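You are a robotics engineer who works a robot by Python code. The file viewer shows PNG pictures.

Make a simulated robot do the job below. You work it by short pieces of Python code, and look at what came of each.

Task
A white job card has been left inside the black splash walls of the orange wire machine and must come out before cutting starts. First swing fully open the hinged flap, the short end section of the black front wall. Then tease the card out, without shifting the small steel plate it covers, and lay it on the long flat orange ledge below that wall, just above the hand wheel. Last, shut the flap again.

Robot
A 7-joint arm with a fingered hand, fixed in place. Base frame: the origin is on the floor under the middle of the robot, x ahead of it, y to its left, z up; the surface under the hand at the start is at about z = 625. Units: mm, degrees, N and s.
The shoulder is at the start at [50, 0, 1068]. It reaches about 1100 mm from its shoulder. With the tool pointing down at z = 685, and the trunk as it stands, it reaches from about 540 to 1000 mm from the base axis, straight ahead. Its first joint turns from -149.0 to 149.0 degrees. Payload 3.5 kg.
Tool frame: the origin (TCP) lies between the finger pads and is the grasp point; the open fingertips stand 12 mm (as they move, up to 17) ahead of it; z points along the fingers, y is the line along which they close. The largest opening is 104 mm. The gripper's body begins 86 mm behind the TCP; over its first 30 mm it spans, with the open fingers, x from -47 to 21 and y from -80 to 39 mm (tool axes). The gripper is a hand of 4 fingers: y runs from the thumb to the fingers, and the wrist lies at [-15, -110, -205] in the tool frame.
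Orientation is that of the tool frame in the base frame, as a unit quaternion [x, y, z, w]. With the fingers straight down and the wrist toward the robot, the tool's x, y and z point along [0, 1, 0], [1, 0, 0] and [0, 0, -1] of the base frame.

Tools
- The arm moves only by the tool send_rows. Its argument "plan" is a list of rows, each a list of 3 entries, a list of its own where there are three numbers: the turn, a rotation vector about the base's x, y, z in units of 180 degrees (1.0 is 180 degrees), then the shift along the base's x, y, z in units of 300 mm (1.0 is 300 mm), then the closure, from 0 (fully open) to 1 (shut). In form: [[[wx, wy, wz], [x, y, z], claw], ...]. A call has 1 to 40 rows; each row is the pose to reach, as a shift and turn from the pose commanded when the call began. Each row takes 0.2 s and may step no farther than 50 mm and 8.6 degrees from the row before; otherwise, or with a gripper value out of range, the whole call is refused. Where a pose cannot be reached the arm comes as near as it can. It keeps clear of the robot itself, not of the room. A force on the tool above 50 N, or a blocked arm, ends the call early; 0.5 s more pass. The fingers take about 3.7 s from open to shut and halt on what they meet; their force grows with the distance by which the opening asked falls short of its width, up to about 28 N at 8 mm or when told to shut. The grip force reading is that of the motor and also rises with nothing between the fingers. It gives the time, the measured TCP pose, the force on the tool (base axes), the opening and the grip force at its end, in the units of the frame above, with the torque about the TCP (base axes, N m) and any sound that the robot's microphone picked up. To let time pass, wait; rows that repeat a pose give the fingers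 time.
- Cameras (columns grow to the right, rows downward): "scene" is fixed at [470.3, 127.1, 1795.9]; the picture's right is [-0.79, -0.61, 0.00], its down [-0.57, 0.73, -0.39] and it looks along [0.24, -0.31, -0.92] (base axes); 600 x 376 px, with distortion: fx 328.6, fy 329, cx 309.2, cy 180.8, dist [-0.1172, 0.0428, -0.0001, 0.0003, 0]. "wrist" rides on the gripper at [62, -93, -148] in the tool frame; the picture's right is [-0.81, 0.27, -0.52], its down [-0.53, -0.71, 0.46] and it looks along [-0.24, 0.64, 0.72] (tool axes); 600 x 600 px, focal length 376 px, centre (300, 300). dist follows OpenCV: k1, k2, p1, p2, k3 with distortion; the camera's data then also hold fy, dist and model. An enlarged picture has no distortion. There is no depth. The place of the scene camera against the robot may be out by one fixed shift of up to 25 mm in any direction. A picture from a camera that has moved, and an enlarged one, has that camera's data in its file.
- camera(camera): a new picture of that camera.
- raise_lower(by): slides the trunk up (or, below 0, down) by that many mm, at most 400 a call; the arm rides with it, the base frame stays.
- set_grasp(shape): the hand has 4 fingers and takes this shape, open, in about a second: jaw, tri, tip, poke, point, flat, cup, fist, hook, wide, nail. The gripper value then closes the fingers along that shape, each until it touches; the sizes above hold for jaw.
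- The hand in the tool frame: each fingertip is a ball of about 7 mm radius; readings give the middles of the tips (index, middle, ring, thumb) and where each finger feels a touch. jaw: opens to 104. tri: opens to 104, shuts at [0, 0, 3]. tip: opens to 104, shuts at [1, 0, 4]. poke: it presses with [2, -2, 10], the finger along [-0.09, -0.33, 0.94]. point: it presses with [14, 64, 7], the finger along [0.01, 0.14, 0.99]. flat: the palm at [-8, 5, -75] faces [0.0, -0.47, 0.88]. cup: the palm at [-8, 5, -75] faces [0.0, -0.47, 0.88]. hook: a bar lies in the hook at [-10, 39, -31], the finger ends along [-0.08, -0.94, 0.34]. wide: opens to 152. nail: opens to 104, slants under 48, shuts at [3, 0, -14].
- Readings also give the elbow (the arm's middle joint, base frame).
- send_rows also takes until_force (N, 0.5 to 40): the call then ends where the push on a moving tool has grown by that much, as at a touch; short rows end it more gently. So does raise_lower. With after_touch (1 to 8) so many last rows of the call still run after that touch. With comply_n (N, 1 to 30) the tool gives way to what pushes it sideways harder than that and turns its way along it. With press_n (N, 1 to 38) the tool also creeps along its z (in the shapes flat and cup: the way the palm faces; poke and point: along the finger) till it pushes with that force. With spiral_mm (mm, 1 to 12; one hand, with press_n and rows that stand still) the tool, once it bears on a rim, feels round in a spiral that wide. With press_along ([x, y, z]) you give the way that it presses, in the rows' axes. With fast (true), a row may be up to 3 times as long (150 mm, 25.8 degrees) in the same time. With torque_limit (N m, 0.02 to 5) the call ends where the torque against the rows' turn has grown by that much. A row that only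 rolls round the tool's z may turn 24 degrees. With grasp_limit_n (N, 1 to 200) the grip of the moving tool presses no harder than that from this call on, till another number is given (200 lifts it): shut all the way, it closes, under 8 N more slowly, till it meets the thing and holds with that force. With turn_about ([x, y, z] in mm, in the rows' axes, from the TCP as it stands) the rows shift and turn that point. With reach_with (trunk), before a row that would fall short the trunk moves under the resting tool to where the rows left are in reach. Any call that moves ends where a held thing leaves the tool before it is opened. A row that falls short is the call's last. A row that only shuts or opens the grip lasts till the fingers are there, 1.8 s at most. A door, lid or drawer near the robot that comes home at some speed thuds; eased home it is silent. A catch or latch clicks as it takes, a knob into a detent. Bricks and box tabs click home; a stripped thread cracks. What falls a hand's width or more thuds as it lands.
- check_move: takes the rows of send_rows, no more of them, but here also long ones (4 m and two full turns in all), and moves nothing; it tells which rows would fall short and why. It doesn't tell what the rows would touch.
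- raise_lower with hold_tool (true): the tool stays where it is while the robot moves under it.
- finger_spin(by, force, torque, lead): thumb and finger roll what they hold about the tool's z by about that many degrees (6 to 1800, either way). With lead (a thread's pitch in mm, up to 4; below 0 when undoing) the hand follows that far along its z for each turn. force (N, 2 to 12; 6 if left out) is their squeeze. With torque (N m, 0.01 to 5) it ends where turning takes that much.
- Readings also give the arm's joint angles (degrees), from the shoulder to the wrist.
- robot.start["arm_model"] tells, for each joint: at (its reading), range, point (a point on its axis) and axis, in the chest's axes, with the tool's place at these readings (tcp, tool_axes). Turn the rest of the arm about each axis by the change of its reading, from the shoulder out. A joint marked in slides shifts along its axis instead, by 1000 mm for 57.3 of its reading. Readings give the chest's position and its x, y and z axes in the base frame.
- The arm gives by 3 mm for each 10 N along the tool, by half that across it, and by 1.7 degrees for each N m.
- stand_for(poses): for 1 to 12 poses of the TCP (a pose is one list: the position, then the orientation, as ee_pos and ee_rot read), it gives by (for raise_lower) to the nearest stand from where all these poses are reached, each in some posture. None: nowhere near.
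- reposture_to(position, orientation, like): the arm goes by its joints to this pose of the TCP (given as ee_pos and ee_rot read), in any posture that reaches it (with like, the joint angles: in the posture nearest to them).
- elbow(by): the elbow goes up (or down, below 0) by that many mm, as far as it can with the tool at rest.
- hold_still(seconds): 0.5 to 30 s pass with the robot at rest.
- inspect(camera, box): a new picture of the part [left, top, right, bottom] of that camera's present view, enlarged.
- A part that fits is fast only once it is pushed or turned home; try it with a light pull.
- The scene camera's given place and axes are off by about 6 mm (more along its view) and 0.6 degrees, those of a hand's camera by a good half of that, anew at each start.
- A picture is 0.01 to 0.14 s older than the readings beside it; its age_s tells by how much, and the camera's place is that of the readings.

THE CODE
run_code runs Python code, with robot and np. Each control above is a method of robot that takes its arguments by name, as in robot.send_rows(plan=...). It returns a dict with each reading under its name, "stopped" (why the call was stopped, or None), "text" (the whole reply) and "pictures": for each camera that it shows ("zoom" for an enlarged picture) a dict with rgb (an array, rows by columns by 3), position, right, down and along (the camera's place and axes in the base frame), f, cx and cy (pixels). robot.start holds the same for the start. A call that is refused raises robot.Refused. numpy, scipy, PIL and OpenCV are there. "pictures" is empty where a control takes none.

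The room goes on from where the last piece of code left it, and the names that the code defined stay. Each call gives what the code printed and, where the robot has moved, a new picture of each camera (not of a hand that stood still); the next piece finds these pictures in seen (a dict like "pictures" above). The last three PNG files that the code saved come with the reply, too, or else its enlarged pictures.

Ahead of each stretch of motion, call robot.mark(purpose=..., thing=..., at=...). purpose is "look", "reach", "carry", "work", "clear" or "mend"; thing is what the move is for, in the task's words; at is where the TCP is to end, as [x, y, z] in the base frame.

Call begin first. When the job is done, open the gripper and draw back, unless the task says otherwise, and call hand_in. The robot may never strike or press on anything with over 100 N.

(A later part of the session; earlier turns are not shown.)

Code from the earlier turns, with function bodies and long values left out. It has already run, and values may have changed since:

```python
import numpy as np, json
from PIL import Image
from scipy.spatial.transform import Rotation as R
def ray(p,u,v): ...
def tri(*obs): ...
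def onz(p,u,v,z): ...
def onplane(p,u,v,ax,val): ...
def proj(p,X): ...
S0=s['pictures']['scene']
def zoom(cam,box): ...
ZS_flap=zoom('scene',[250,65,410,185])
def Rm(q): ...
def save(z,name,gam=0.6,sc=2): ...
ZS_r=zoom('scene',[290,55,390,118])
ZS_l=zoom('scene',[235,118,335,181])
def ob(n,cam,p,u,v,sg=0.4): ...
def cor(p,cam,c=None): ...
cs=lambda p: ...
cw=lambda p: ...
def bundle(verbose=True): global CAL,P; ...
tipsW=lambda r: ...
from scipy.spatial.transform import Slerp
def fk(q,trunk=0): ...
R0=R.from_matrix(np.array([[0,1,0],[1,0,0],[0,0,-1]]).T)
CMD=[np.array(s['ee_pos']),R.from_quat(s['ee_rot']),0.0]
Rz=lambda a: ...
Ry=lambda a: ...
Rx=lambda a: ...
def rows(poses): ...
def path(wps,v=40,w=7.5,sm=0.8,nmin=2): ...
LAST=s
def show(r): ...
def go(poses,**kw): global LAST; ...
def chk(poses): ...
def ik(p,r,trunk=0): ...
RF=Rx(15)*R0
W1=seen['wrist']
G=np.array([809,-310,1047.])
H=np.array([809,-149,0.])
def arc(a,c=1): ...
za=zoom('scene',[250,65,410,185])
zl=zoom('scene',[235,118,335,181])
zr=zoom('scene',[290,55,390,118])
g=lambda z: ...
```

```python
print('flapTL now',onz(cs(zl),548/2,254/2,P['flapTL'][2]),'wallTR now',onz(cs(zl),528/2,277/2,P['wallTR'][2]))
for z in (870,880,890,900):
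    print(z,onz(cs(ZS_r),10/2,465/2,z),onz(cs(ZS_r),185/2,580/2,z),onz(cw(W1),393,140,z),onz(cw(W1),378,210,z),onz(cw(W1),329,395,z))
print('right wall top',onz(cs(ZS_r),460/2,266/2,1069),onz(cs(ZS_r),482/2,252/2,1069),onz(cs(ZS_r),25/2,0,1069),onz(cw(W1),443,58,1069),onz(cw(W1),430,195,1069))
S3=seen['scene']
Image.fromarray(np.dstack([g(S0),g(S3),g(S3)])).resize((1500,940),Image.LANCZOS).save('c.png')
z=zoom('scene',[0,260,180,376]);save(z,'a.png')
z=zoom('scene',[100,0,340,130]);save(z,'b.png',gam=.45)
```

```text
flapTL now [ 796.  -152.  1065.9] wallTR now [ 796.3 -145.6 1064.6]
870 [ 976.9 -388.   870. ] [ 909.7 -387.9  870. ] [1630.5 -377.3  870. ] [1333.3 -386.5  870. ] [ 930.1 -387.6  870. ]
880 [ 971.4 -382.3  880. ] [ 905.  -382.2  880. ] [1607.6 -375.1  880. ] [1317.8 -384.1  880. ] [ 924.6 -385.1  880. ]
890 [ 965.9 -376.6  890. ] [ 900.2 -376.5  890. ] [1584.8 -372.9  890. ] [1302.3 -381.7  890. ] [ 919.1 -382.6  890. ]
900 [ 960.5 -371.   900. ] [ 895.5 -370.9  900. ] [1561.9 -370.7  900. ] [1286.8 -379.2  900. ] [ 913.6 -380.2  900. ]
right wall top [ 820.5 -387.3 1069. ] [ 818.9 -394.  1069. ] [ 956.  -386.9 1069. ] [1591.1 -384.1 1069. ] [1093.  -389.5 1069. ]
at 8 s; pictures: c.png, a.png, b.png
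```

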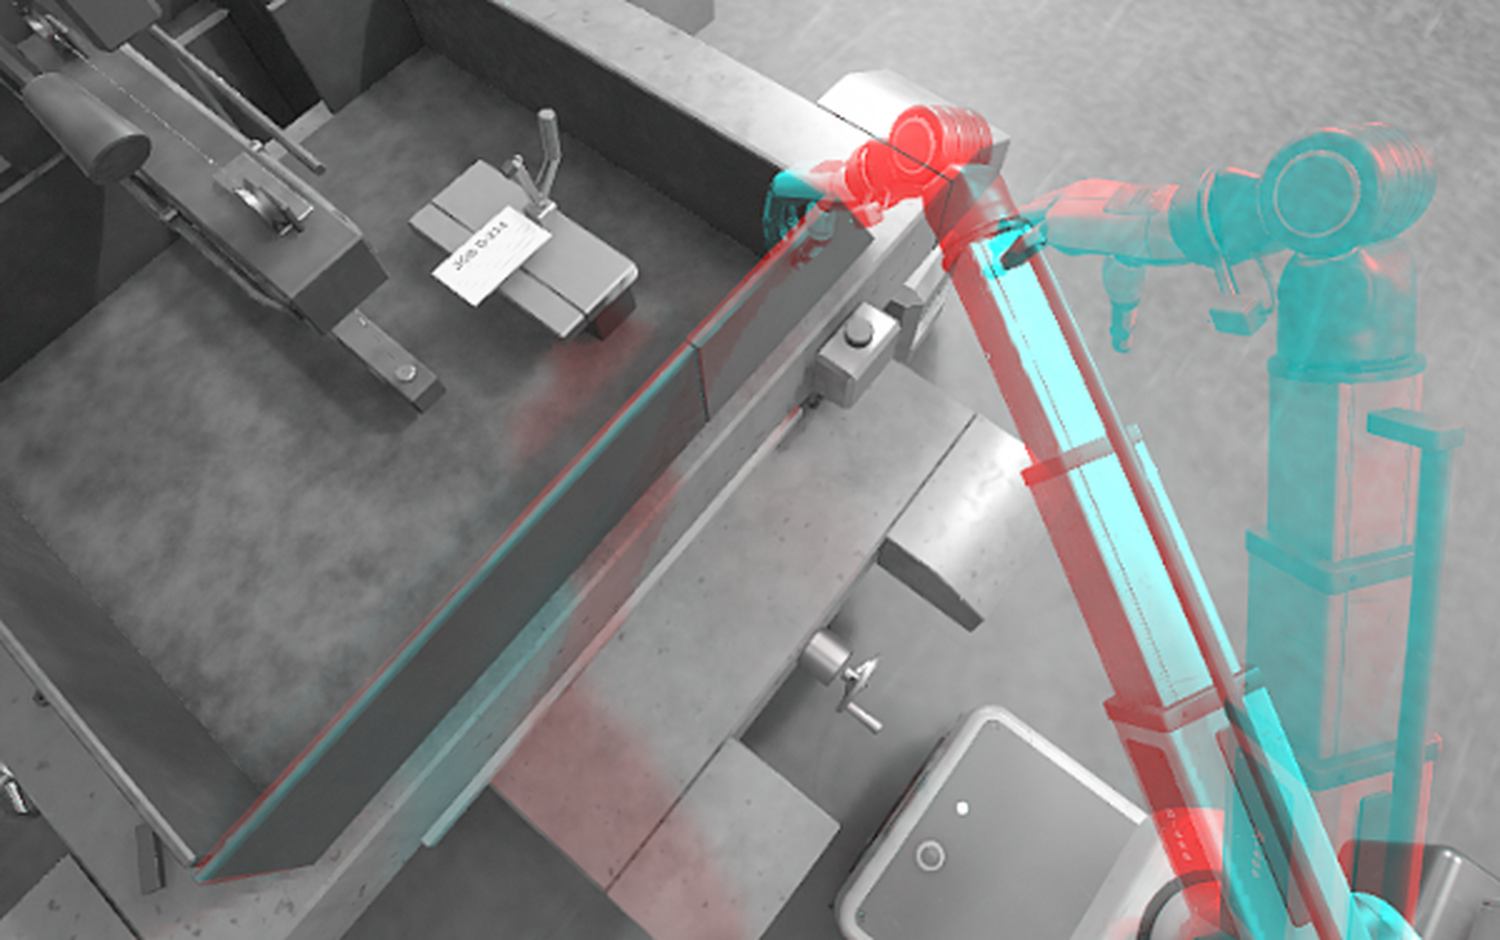

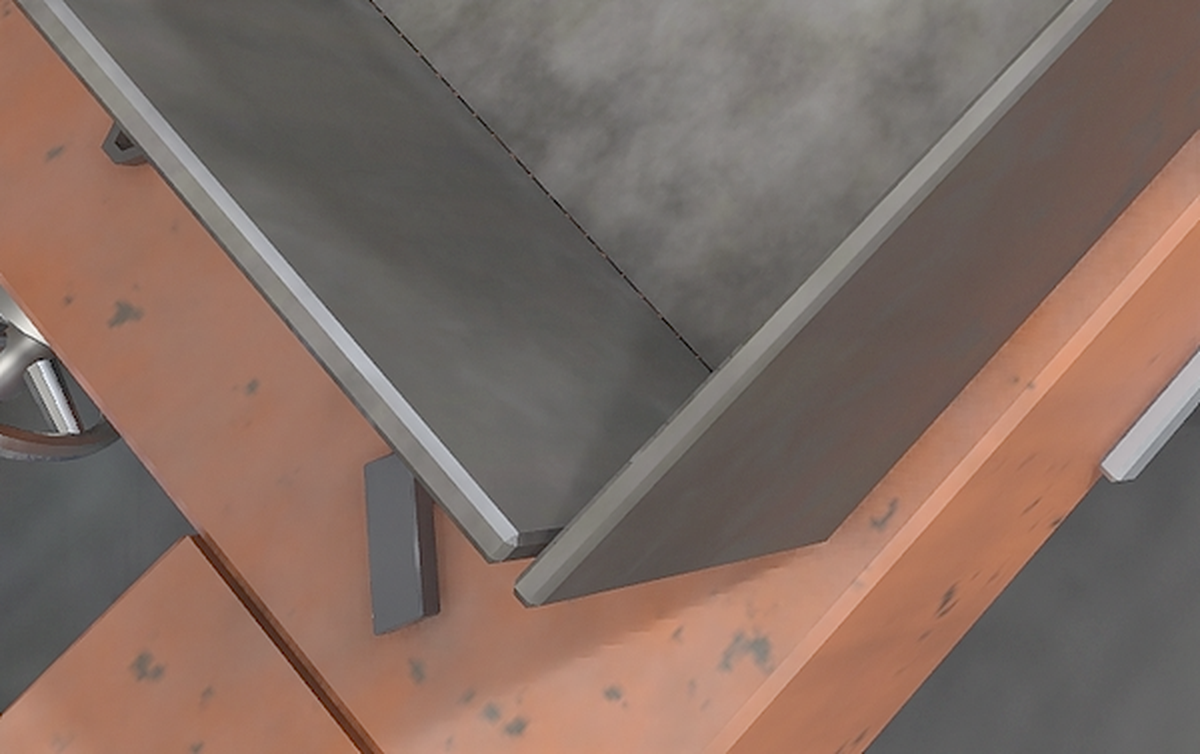

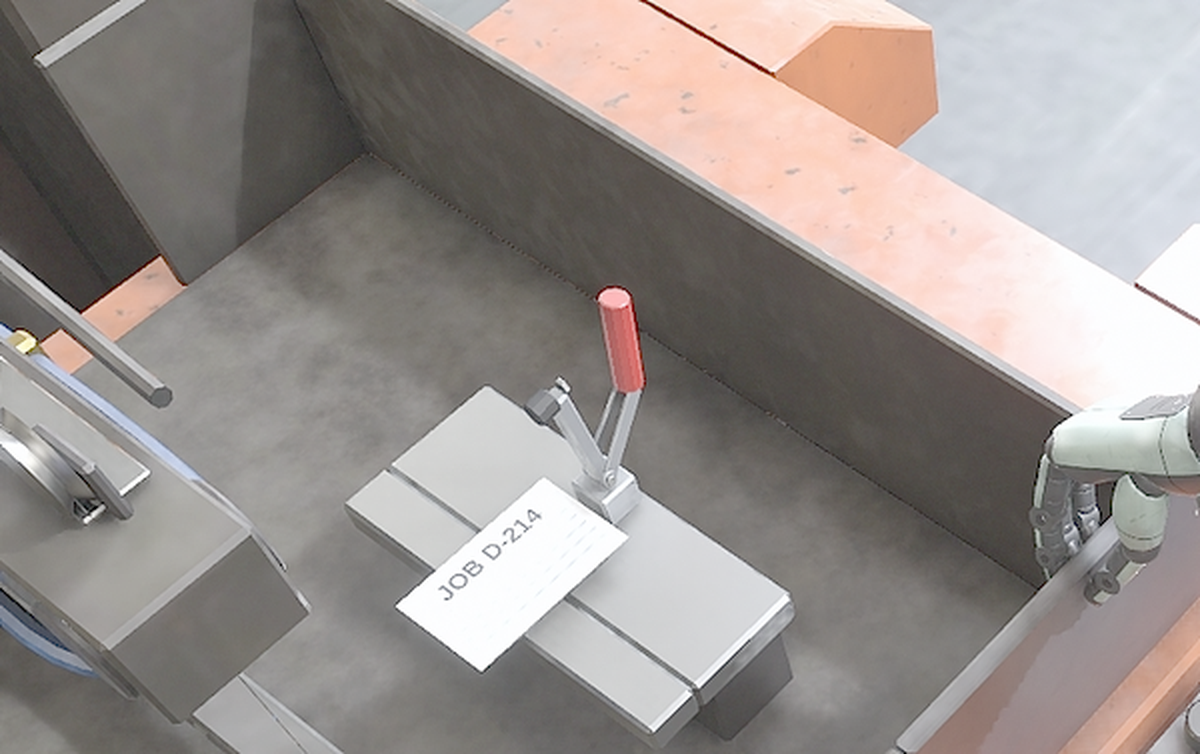

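```python
a=np.degrees((R.from_quat(LAST['ee_rot'])*RF.inv()).as_rotvec());print(a)
robot.mark(purpose='mend',thing='black front wall',at=[812,-311,1047])
p0=CMD[0].copy();p1=np.array([812.,-311,1047]);sl=Slerp([0,1],R.concatenate([CMD[1],RF]))
r=go([(p0+(p1-p0)*t,sl(t),1) for t in np.linspace(0,1,7)[1:]],until_force=28)
zl=zoom('scene',[235,118,335,181]);save(zl,'a.png')
zr=zoom('scene',[290,55,390,118]);save(zr,'b.png')
```

```text
[-0.1161684  -0.61110714 -3.43336516]
t: 9.9
ee_pos: [809.4, -311.1, 1047.8]
ee_rot: [0.704, 0.698, 0.092, -0.093]
wrist_force: [-5.1, 0.1, -2.8]
moment: [-0.01, 0.03, -0.06]
grip_width: 7.9
finger_force: 15.3
shape: jaw
fingertips: [[6.8, 11.8, 4.7], [-11.5, 13.4, 3.7], [-28.5, 13.8, 1.2], [-0.1, -10.6, 3.1]]
touch: [[6.1, 6.9, 4.9], [-10.2, 7.2, 5.4], [-28.6, 8.1, 1.1], [0.3, -5.7, 2.1]]
joint angles: [30.2, 103.1, 11.2, 10.1, 29.4, -76.5, -24.8]
elbow: [616.5, -329.0, 1219.7]
joints allow a turn about the tool's z of: [120.0, -40.0]
trunk travel left (down, up): [-553.0, 157.0]
chest position: [-0.5, -0.6, 1068.4]
chest axes: [[1.0, -0.0001, 0.0003], [0.0001, 1.0, 0.0003], [-0.0003, -0.0003, 1.0]]
at 10 s; pictures: scene, wrist, a.png, b.png
```

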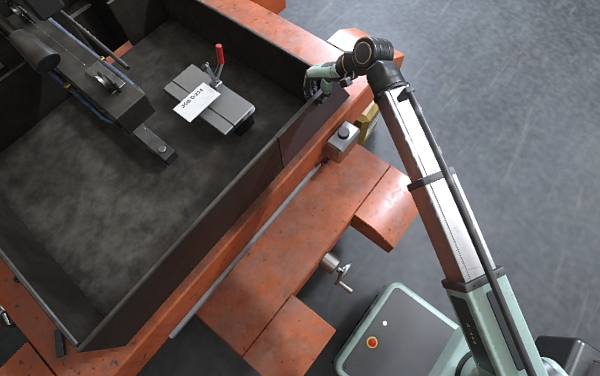

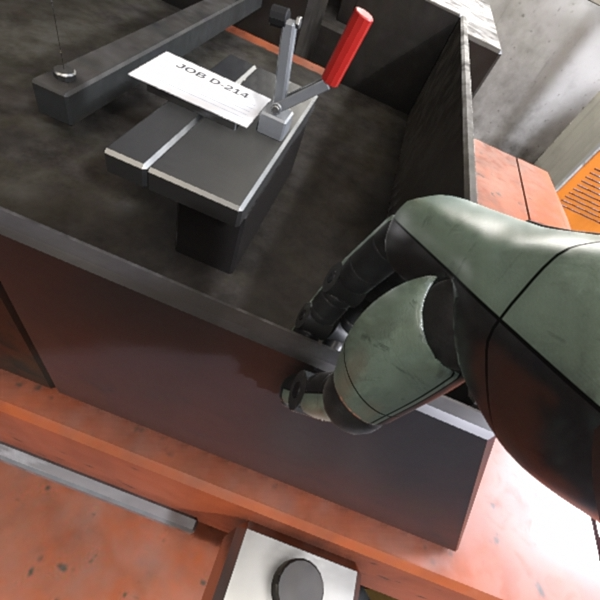

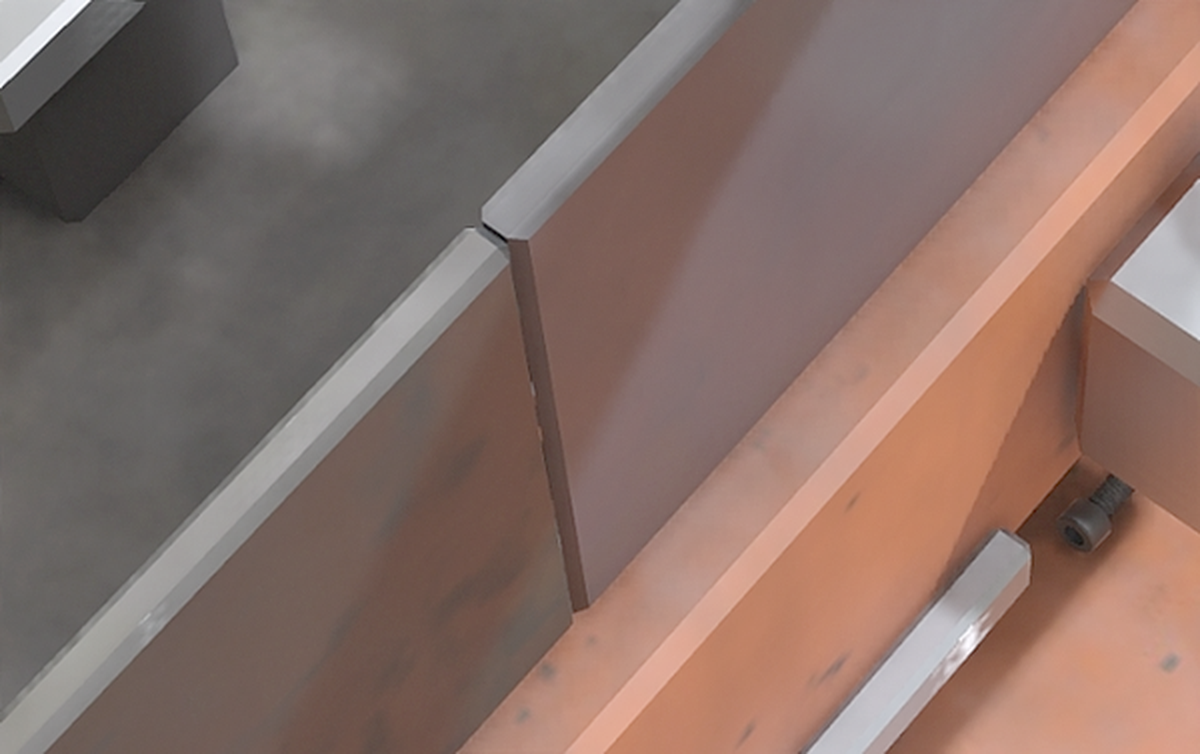

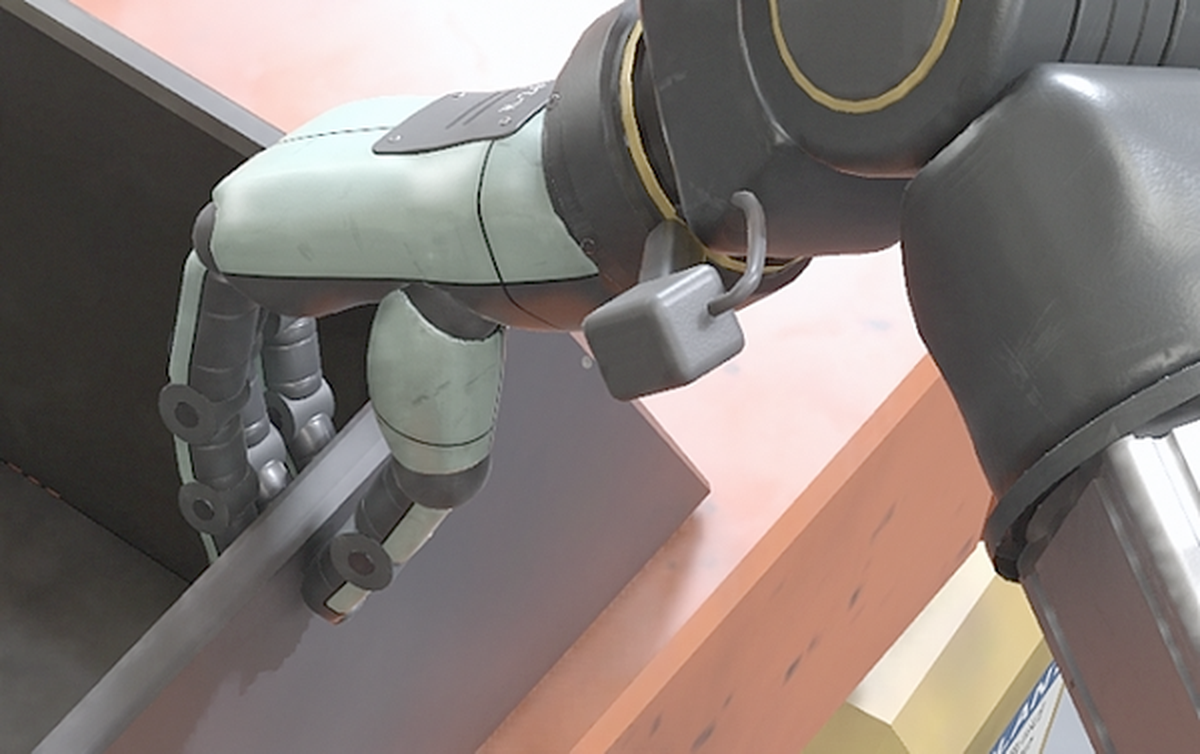

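```python
z1_=zoom('wrist',[0,260,140,400]);save(z1_,'a.png',sc=1.5)
z2_=zoom('wrist',[380,390,560,570]);save(z2_,'b.png',sc=1.5)
zl2=zoom('scene',[235,118,335,181])
Image.fromarray(np.dstack([g(ZS_l),g(zl2),g(zl2)])).resize((1200,754),Image.LANCZOS).save('c.png')
r=robot.camera(camera='scene');print(r['text'])
```

```text
taken
at 10 s; pictures: a.png, b.png, c.png
```

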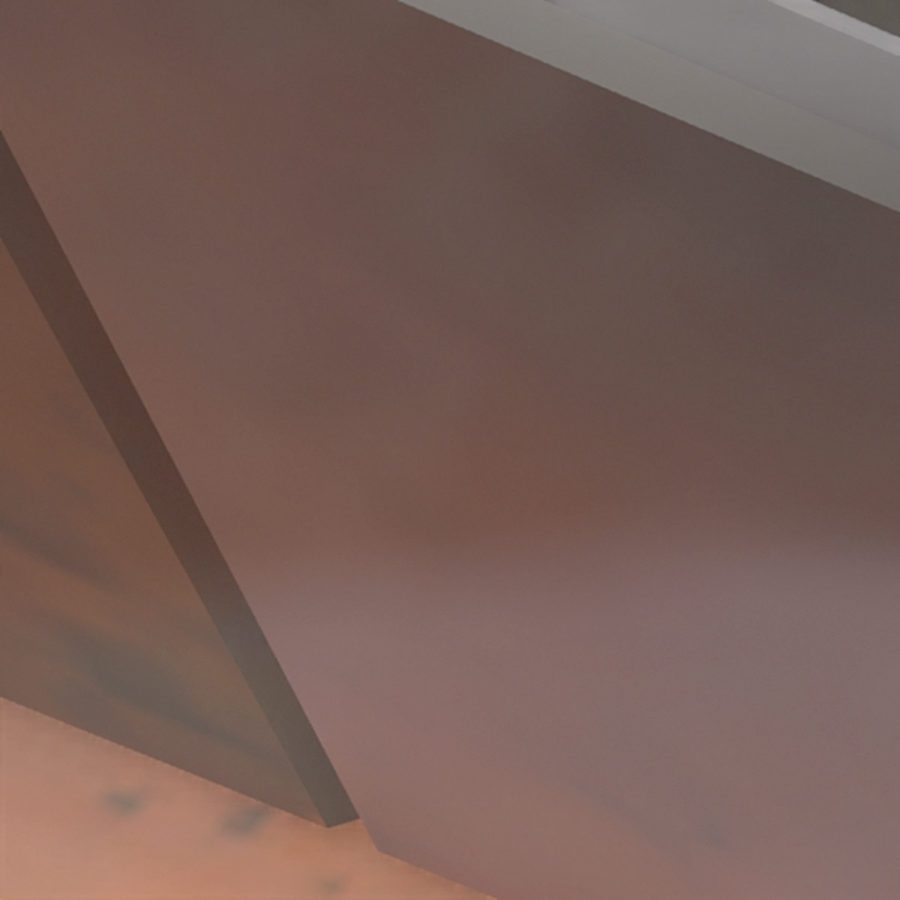

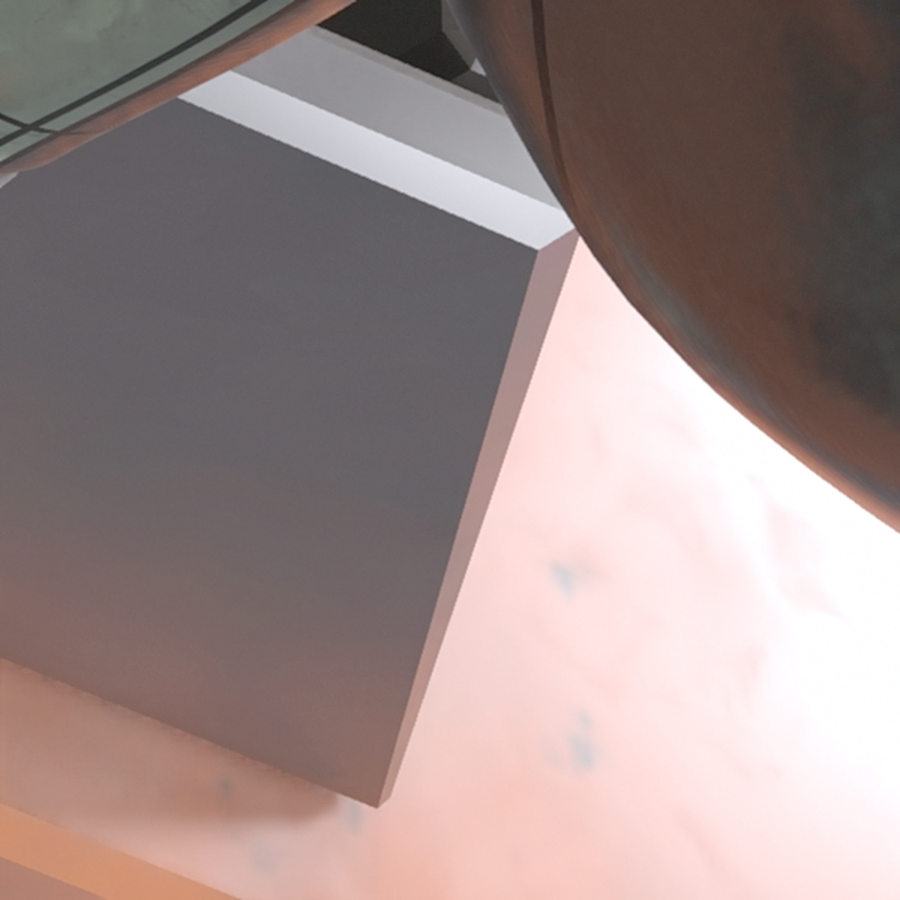

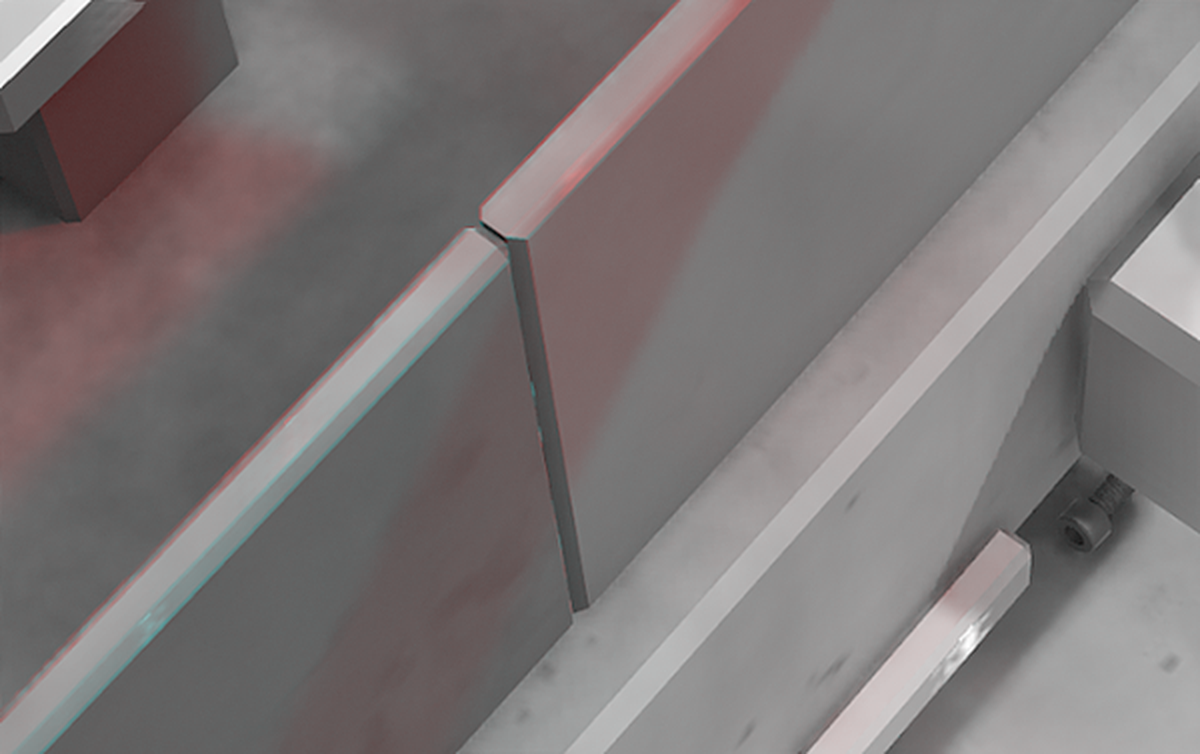

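```python
robot.mark(purpose='mend',thing='black front wall',at=[813,-311,1047])
r=go([(CMD[0]+[d,0,0],RF,1) for d in (1.5,3,4)],until_force=12)
zl2=zoom('scene',[235,118,335,181]);zr2=zoom('scene',[290,55,390,118])
Image.fromarray(np.vstack([np.dstack([g(ZS_l),g(zl2),g(zl2)]),np.dstack([g(ZS_r),g(zr2),g(zr2)])])).resize((900,1131),Image.LANCZOS).save('c.png')
for G2 in ([809,-447,935],[809,-435,960]):
 for tr in (0,150):
  for lean in (15,25):
    print(G2,'trunk',tr,'lean',lean)
    for a in (0,45,70,90,110,130):
        print('  ',a,ik(H+Rz(-a).apply(G2-H),Rz(-a)*Rx(lean)*R0,tr))
```

```text
t: 11.0
ee_pos: [811.7, -310.8, 1049.2]
ee_rot: [0.704, 0.698, 0.092, -0.094]
wrist_force: [-11.1, 0.2, -1.4]
moment: [0.01, 0.06, -0.01]
grip_width: 7.6
finger_force: 14.7
shape: jaw
fingertips: [[7.1, 9.9, 4.5], [-11.6, 11.6, 5.1], [-27.0, 11.9, -0.1], [-0.5, -11.9, 3.0]]
touch: [[5.8, 5.1, 3.8], [-10.7, 6.3, 4.8], [-26.7, 5.7, -0.3], [-0.2, -8.1, 3.4]]
joint angles: [30.0, 103.0, 11.2, 10.2, 29.4, -76.5, -24.7]
elbow: [620.5, -328.9, 1221.3]
joints allow a turn about the tool's z of: [110.0, -40.0]
trunk travel left (down, up): [-553.0, 157.0]
chest position: [-1.2, -0.5, 1068.2]
chest axes: [[1.0, -0.0001, 0.001], [0.0001, 1.0, 0.0001], [-0.001, -0.0001, 1.0]]
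[809, -447, 935] trunk 0 lean 15
   0 {'W': array([ 699., -514., 1129.]), 'L': 831, 'el': 4, 'j5': 34, 'j6': -73, 'j7': -37}
   45 {'W': array([ 473., -329., 1129.]), 'L': 540, 'el': 7, 'j5': 9, 'j6': -58, 'j7': 10}
   70 {'W': array([ 428., -170., 1129.]), 'L': 420, 'el': 8, 'j5': -19, 'j6': -63, 'j7': 54}
   90 {'W': array([ 444.,  -39., 1129.]), 'L': 401, 'el': 9, 'j5': -36, 'j6': -82, 'j7': 89}
   110 {'W': array([ 503.,   80., 1129.]), 'L': 465, 'el': 8, 'j5': -40, 'j6': -103, 'j7': 118}
   130 {'W': array([ 600.,  170., 1129.]), 'L': 580, 'el': 6, 'j5': -34, 'j6': -118, 'j7': 142}
[809, -447, 935] trunk 0 lean 25
   0 {'W': array([ 699., -547., 1115.]), 'L': 851, 'el': 3, 'j5': 41, 'j6': -78, 'j7': -35}
   45 {'W': array([ 449., -353., 1115.]), 'L': 535, 'el': 5, 'j5': 21, 'j6': -56, 'j7': 6}
   70 {'W': array([ 397., -181., 1115.]), 'L': 395, 'el': 7, 'j5': -11, 'j6': -54, 'j7': 54}
   90 {'W': array([ 411.,  -39., 1115.]), 'L': 367, 'el': 7, 'j5': -36, 'j6': -72, 'j7': 96}
   110 {'W': array([ 473.,   91., 1115.]), 'L': 435, 'el': 6, 'j5': -44, 'j6': -96, 'j7': 126}
   130 {'W': array([ 575.,  191., 1115.]), 'L': 561, 'el': 5, 'j5': -41, 'j6': -114, 'j7': 148}
[809, -447, 935] trunk 150 lean 15
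   0 {'W': array([ 699., -514., 1129.]), 'L': 833, 'el': -6, 'j5': 36, 'j6': -65, 'j7': -44}
   45 {'W': array([ 473., -329., 1129.]), 'L': 544, 'el': -9, 'j5': 11, 'j6': -42, 'j7': 6}
   70 {'W': array([ 428., -170., 1129.]), 'L': 425, 'el': -12, 'j5': -24, 'j6': -44, 'j7': 63}
   90 {'W': array([ 444.,  -39., 1129.]), 'L': 406, 'el': -13, 'j5': -40, 'j6': -65, 'j7': 103}
   110 {'W': array([ 503.,   80., 1129.]), 'L': 469, 'el': -11, 'j5': -39, 'j6': -88, 'j7': 129}
   130 {'W': array([ 600.,  170., 1129.]), 'L': 583, 'el': -9, 'j5': -31, 'j6': -106, 'j7': 150}
[809, -447, 935] trunk 150 lean 25
   0 {'W': array([ 699., -547., 1115.]), 'L': 856, 'el': -7, 'j5': 43, 'j6': -71, 'j7': -42}
   45 {'W': array([ 449., -353., 1115.]), 'L': 543, 'el': -11, 'j5': 27, 'j6': -42, 'j7': -2}
   70 {'W': array([ 397., -181., 1115.]), 'L': 406, 'el': -15, 'j5': -16, 'j6': -34, 'j7': 61}
   90 {'W': array([ 411.,  -39., 1115.]), 'L': 378, 'el': -16, 'j5': -44, 'j6': -54, 'j7': 112}
   110 {'W': array([ 473.,   91., 1115.]), 'L': 445, 'el': -13, 'j5': -44, 'j6': -82, 'j7': 139}
   130 {'W': array([ 575.,  191., 1115.]), 'L': 569, 'el': -10, 'j5': -37, 'j6': -102, 'j7': 158}
[809, -435, 960] trunk 0 lean 15
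   0 {'W': array([ 699., -502., 1154.]), 'L': 826, 'el': 6, 'j5': 33, 'j6': -75, 'j7': -36}
   45 {'W': array([ 481., -321., 1154.]), 'L': 545, 'el': 9, 'j5': 8, 'j6': -60, 'j7': 12}
   70 {'W': array([ 439., -166., 1154.]), 'L': 433, 'el': 11, 'j5': -19, 'j6': -67, 'j7': 54}
   90 {'W': array([ 456.,  -39., 1154.]), 'L': 417, 'el': 12, 'j5': -36, 'j6': -84, 'j7': 88}
   110 {'W': array([ 515.,   76., 1154.]), 'L': 479, 'el': 10, 'j5': -40, 'j6': -105, 'j7': 115}
   130 {'W': array([ 609.,  163., 1154.]), 'L': 589, 'el': 8, 'j5': -36, 'j6': -120, 'j7': 139}
[809, -435, 960] trunk 0 lean 25
   0 {'W': array([ 699., -535., 1140.]), 'L': 845, 'el': 5, 'j5': 41, 'j6': -79, 'j7': -33}
   45 {'W': array([ 458., -344., 1140.]), 'L': 539, 'el': 8, 'j5': 20, 'j6': -58, 'j7': 9}
   70 {'W': array([ 408., -177., 1140.]), 'L': 407, 'el': 10, 'j5': -12, 'j6': -58, 'j7': 55}
   90 {'W': array([ 423.,  -39., 1140.]), 'L': 382, 'el': 11, 'j5': -36, 'j6': -75, 'j7': 94}
   110 {'W': array([ 484.,   87., 1140.]), 'L': 449, 'el': 9, 'j5': -44, 'j6': -98, 'j7': 123}
   130 {'W': array([ 584.,  184., 1140.]), 'L': 570, 'el': 7, 'j5': -42, 'j6': -115, 'j7': 145}
[809, -435, 960] trunk 150 lean 15
   0 {'W': array([ 699., -502., 1154.]), 'L': 824, 'el': -4, 'j5': 36, 'j6': -66, 'j7': -42}
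   45 {'W': array([ 481., -321., 1154.]), 'L': 542, 'el': -7, 'j5': 10, 'j6': -45, 'j7': 9}
   70 {'W': array([ 439., -166., 1154.]), 'L': 429, 'el': -9, 'j5': -24, 'j6': -48, 'j7': 63}
   90 {'W': array([ 456.,  -39., 1154.]), 'L': 413, 'el': -9, 'j5': -39, 'j6': -68, 'j7': 100}
   110 {'W': array([ 515.,   76., 1154.]), 'L': 476, 'el': -8, 'j5': -39, 'j6': -91, 'j7': 127}
   130 {'W': array([ 609.,  163., 1154.]), 'L': 586, 'el': -6, 'j5': -32, 'j6': -107, 'j7': 148}
[809, -435, 960] trunk 150 lean 25
   0 {'W': array([ 699., -535., 1140.]), 'L': 845, 'el': -5, 'j5': 43, 'j6': -72, 'j7': -40}
   45 {'W': array([ 458., -344., 1140.]), 'L': 540, 'el': -8, 'j5': 24, 'j6': -43, 'j7': 1}
   70 {'W': array([ 408., -177., 1140.]), 'L': 408, 'el': -11, 'j5': -16, 'j6': -37, 'j7': 61}
   90 {'W': array([ 423.,  -39., 1140.]), 'L': 384, 'el': -12, 'j5': -42, 'j6': -58, 'j7': 109}
   110 {'W': array([ 484.,   87., 1140.]), 'L': 450, 'el': -10, 'j5': -44, 'j6': -84, 'j7': 136}
   130 {'W': array([ 584.,  184., 1140.]), 'L': 571, 'el': -8, 'j5': -38, 'j6': -104, 'j7': 155}
at 11 s; pictures: scene, wrist, c.png
```

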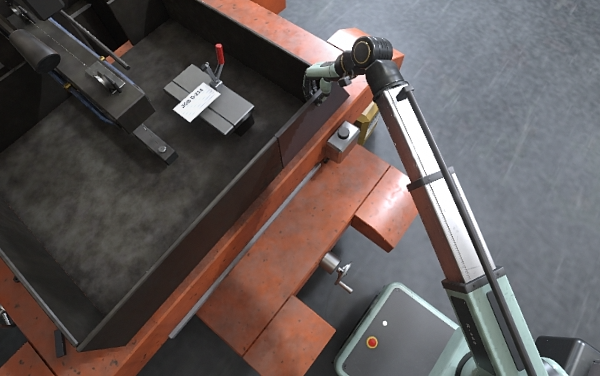

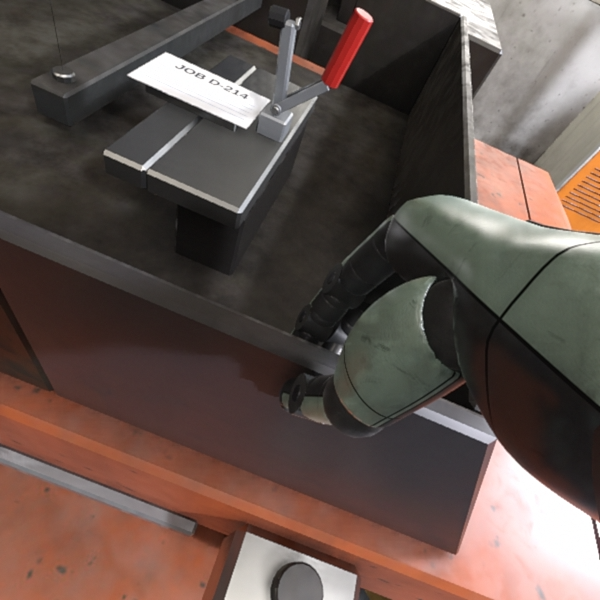

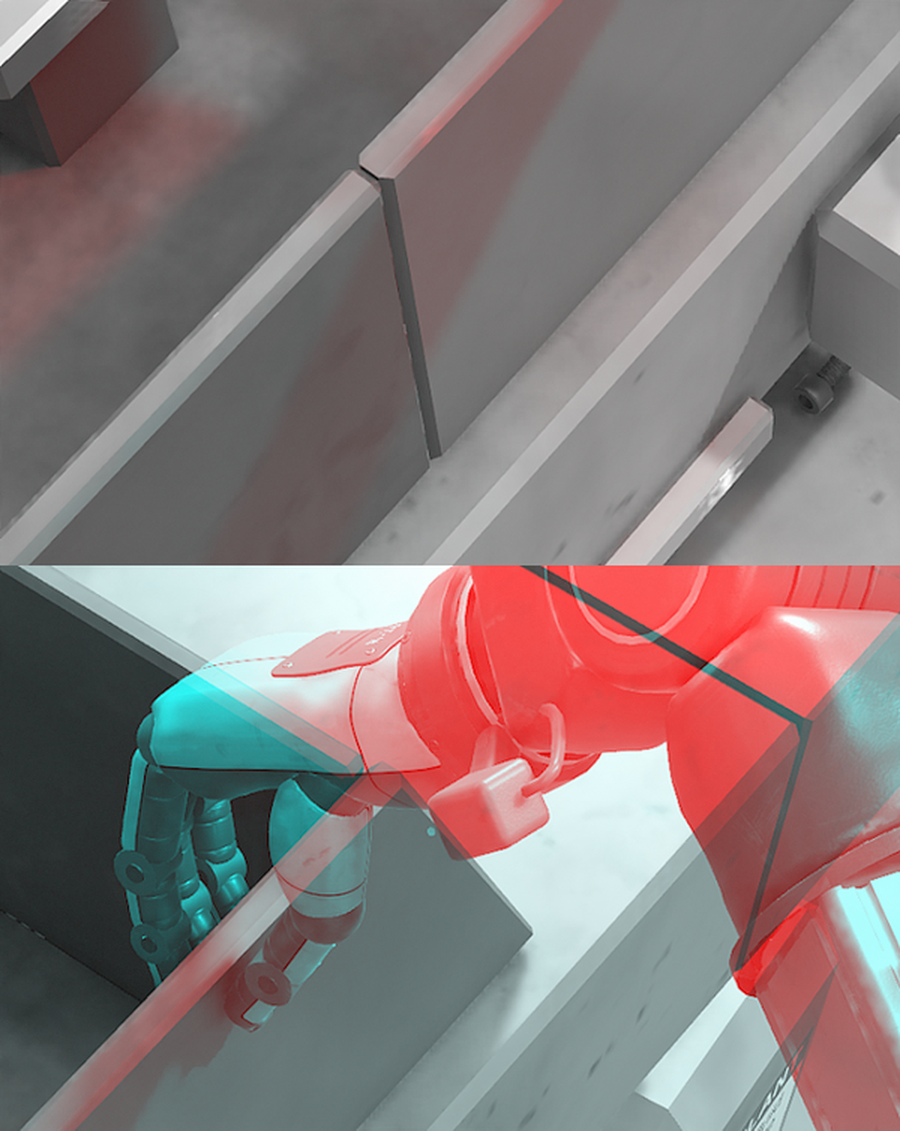

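```python
CMD[0]=np.array([815.,-311,1048.5])
G=np.array([810,-443,940.])
robot.mark(purpose='reach',thing='hinged flap',at=G.tolist())
r=go([([811,-311,1048.5],RF,.8),([811,-311,1048.5],RF,.55)])
CMD[0]=np.array(r['ee_pos']);CMD[1]=R.from_quat(r['ee_rot'])
pl=path([([810,-318,1112],RF,.55),([810,-458,1112],RF,.55),(G,RF,.6)],v=32)
print([p[0].round().tolist() for p in pl])
r=go(pl)
```

```text
t: 12.7
ee_pos: [811.6, -311.0, 1049.6]
ee_rot: [0.704, 0.698, 0.093, -0.092]
wrist_force: [0.3, -0.3, -0.2]
moment: [-0.01, 0.01, 0.01]
grip_width: 44.0
finger_force: 0.1
shape: jaw
fingertips: [[6.6, 29.9, 4.0], [-11.5, 30.3, 4.4], [-26.5, 31.1, 0.4], [0.1, -31.2, 2.7]]
joint angles: [30.1, 103.1, 11.2, 10.2, 29.5, -76.4, -24.8]
elbow: [615.7, -329.5, 1222.5]
joints allow a turn about the tool's z of: [120.0, -40.0]
trunk travel left (down, up): [-553.0, 157.0]
chest position: [0.3, 0.4, 1067.9]
chest axes: [[1.0, 0.0, 0.0002], [0.0, 1.0, 0.0002], [-0.0002, -0.0002, 1.0]]
[[811.0, -312.0, 1055.0], [811.0, -314.0, 1074.0], [810.0, -321.0, 1097.0], [810.0, -340.0, 1110.0], [810.0, -368.0, 1112.0], [810.0, -398.0, 1112.0], [810.0, -427.0, 1111.0], [810.0, -448.0, 1103.0], [810.0, -454.0, 1081.0], [810.0, -453.0, 1051.0], [810.0, -450.0, 1021.0], [810.0, -447.0, 991.0], [810.0, -445.0, 964.0], [810.0, -443.0, 946.0], [810.0, -443.0, 940.0]]
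t: 16.6
ee_pos: [810.4, -444.3, 938.8]
ee_rot: [0.701, 0.701, 0.094, -0.093]
wrist_force: [-0.3, -0.8, 0.9]
moment: [-0.02, 0.02, -0.03]
grip_width: 41.2
finger_force: 0.2
shape: jaw
fingertips: [[5.7, 28.5, 4.4], [-11.1, 28.3, 4.3], [-26.6, 28.7, 0.0], [-0.1, -29.4, 2.6]]
joint angles: [38.2, 94.5, 12.7, 11.9, 34.0, -73.6, -37.0]
elbow: [622.7, -450.4, 1124.4]
joints allow a turn about the tool's z of: [100.0, -20.0]
trunk travel left (down, up): [-553.0, 157.0]
chest position: [0.3, 0.2, 1067.9]
chest axes: [[1.0, 0.0, 0.0002], [0.0, 1.0, 0.0004], [-0.0002, -0.0004, 1.0]]
at 17 s; pictures: scene, wrist
```

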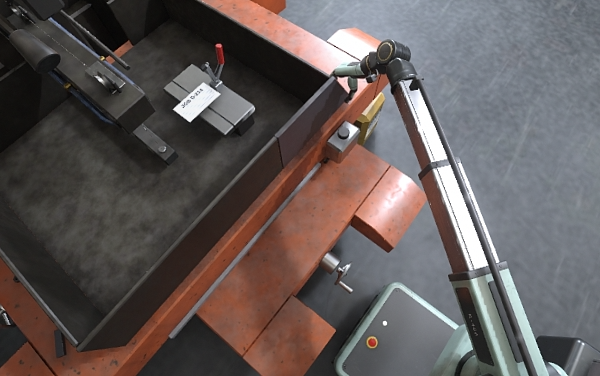

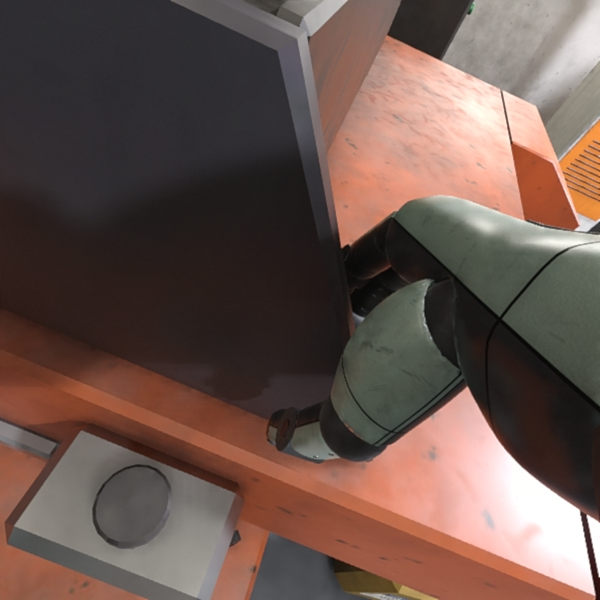

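```python
W3=seen['wrist']
CMD[0]=np.array(LAST['ee_pos']);G=CMD[0].copy()
r=go([(G,RF,1),(G,RF,1)],grasp_limit_n=20)
robot.mark(purpose='work',thing='hinged flap',at=arc(90)[0].tolist())
r=go([arc(a) for a in (.4,1,1.7,2.5,3.4,4.3,5.2,6.1,7)],until_force=25)
za=zoom('scene',[250,65,410,185])
Image.fromarray(np.dstack([g(ZS_flap),g(za),g(za)])).resize((1200,754),Image.LANCZOS).save('c.png')
```

```text
t: 18.8
ee_pos: [811.3, -442.6, 938.3]
ee_rot: [0.7, 0.702, 0.094, -0.092]
wrist_force: [3.1, -0.3, 1.0]
mean force: [1.39, 0.17, 0.09]
moment: [0.03, -0.05, 0.13]
grip_width: 8.5
finger_force: 20.0
shape: jaw
fingertips: [[6.5, 10.9, 3.8], [-11.6, 12.8, 4.3], [-27.3, 11.8, -0.2], [0.1, -11.4, 2.2]]
touch: [[6.4, 7.2, 4.1], [-10.5, 6.5, 4.4], [-27.5, 6.8, 0.6], [-0.1, -6.1, 1.8]]
joint angles: [38.2, 94.5, 12.7, 11.9, 34.1, -73.5, -37.1]
elbow: [621.9, -449.5, 1123.9]
joints allow a turn about the tool's z of: [100.0, -20.0]
trunk travel left (down, up): [-553.0, 157.0]
chest position: [0.7, 0.2, 1067.9]
chest axes: [[1.0, 0.0, -0.0002], [0.0, 1.0, 0.0004], [0.0002, -0.0004, 1.0]]
t: 20.7
ee_pos: [805.8, -442.5, 939.4]
ee_rot: [0.714, 0.688, 0.1, -0.084]
wrist_force: [10.0, -1.3, -2.1]
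moment: [0.03, -0.11, 0.09]
grip_width: 9.8
finger_force: 20.2
shape: jaw
fingertips: [[7.1, 15.5, 5.0], [-10.7, 17.7, 5.6], [-27.4, 17.9, 0.8], [-0.7, -6.1, 1.3]]
touch: [[6.3, 11.7, 4.5], [-11.7, 12.3, 5.8], [-28.2, 13.0, 1.1], [0.0, -1.4, 0.8]]
joint angles: [38.3, 94.6, 12.4, 11.5, 33.9, -71.6, -35.4]
elbow: [608.8, -445.5, 1124.2]
joints allow a turn about the tool's z of: [100.0, -30.0]
trunk travel left (down, up): [-553.0, 157.0]
chest position: [0.8, 0.1, 1067.8]
chest axes: [[1.0, -0.0005, -0.0007], [0.0005, 1.0, 0.0005], [0.0007, -0.0005, 1.0]]
stopped in row 7: the force on the tool changed by as much as was asked; the commanded pose now lies on the row's line, as far along as the tool got
at 21 s; pictures: scene, wrist, c.png
```

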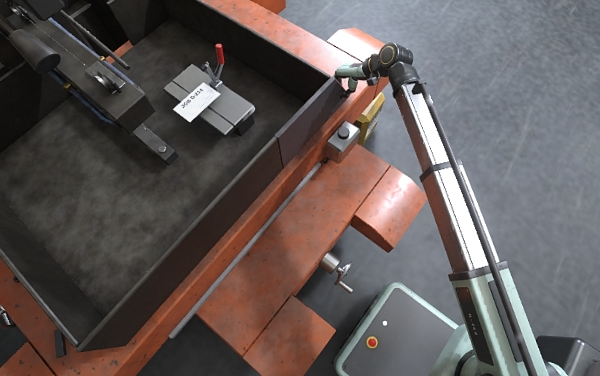

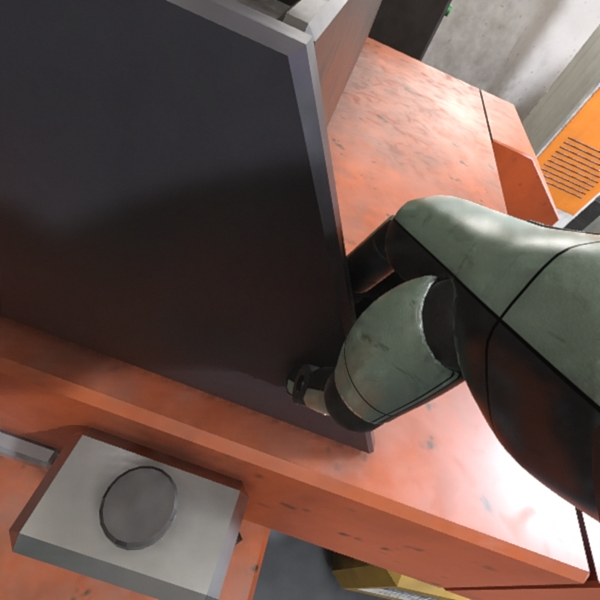

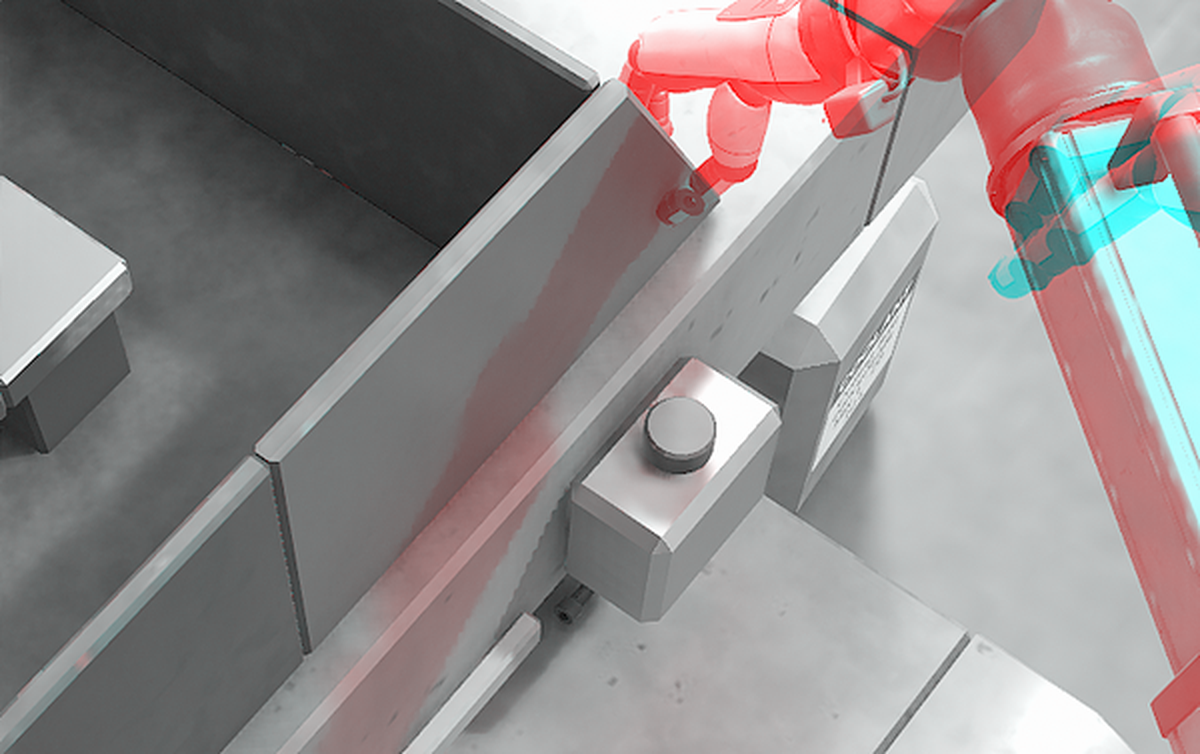

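```python
from scipy.ndimage import map_coordinates
zl3=zoom('scene',[235,118,335,181]);zr3=zoom('scene',[290,55,390,118])
def edge(z,a,b,w=3.5):
    a=np.array(a)/2;b=np.array(b)/2;d=(b-a)/np.linalg.norm(b-a);n=np.array([-d[1],d[0]])
    if n[0]<0:n=-n
    t=np.linspace(0,1,200)[:,None,None];o=np.linspace(-w,w,71)
    pts=a+(b-a)*t+n*o[None,:,None]
    pr=np.stack([map_coordinates(z['rgb'][...,k].astype(float),[pts[...,1],pts[...,0]],order=3).mean(0) for k in range(3)],1)
    gr=np.linalg.norm(np.gradient(pr,axis=0),axis=1);gr=np.clip(gr-.5*gr.max(),0,None)
    return (gr*o).sum()/gr.sum()
EL={'wall top':((200,500),(440,253)),'flap top L':((500,186),(650,24)),'flap bot L':((610,588),(760,422)),'wall bot':((470,738),(560,638)),'flap bot M':((950,212),(1110,32)),'ref':((100,202),(220,82))}
ER={'flap top R':((330,433),(440,322)),'flap bot R':((500,730),(600,615)),'ref':((150,93),(400,247))}
for n,e in EL.items(): print(n,round(edge(ZS_l,*e),2),[round(edge(z,*e)-edge(ZS_l,*e),2) for z in (zl,zl2,zl3)])
for n,e in ER.items(): print(n,round(edge(ZS_r,*e),2),[round(edge(z,*e)-edge(ZS_r,*e),2) for z in (zr,zr2,zr3)])
save(zr3,'a.png');save(zl3,'b.png')
z=zoom('wrist',[220,0,400,180]);save(z,'c.png',sc=1.5)
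```

```text
wall top 0.6 [np.float64(0.15), np.float64(-0.03), np.float64(0.16)]
flap top L -0.36 [np.float64(1.58), np.float64(-0.0), np.float64(0.33)]
flap bot L -1.61 [np.float64(0.02), np.float64(-0.01), np.float64(-0.0)]
wall bot -0.61 [np.float64(0.03), np.float64(-0.0), np.float64(-0.0)]
flap bot M -1.2 [np.float64(0.02), np.float64(-0.0), np.float64(0.46)]
ref -0.07 [np.float64(0.15), np.float64(0.13), np.float64(0.01)]
flap top R 0.42 [np.float64(1.82), np.float64(0.39), np.float64(0.28)]
flap bot R -1.51 [np.float64(0.01), np.float64(0.01), np.float64(0.03)]
ref -1.71 [np.float64(-0.08), np.float64(-0.06), np.float64(0.04)]
at 21 s; pictures: a.png, b.png, c.png
```

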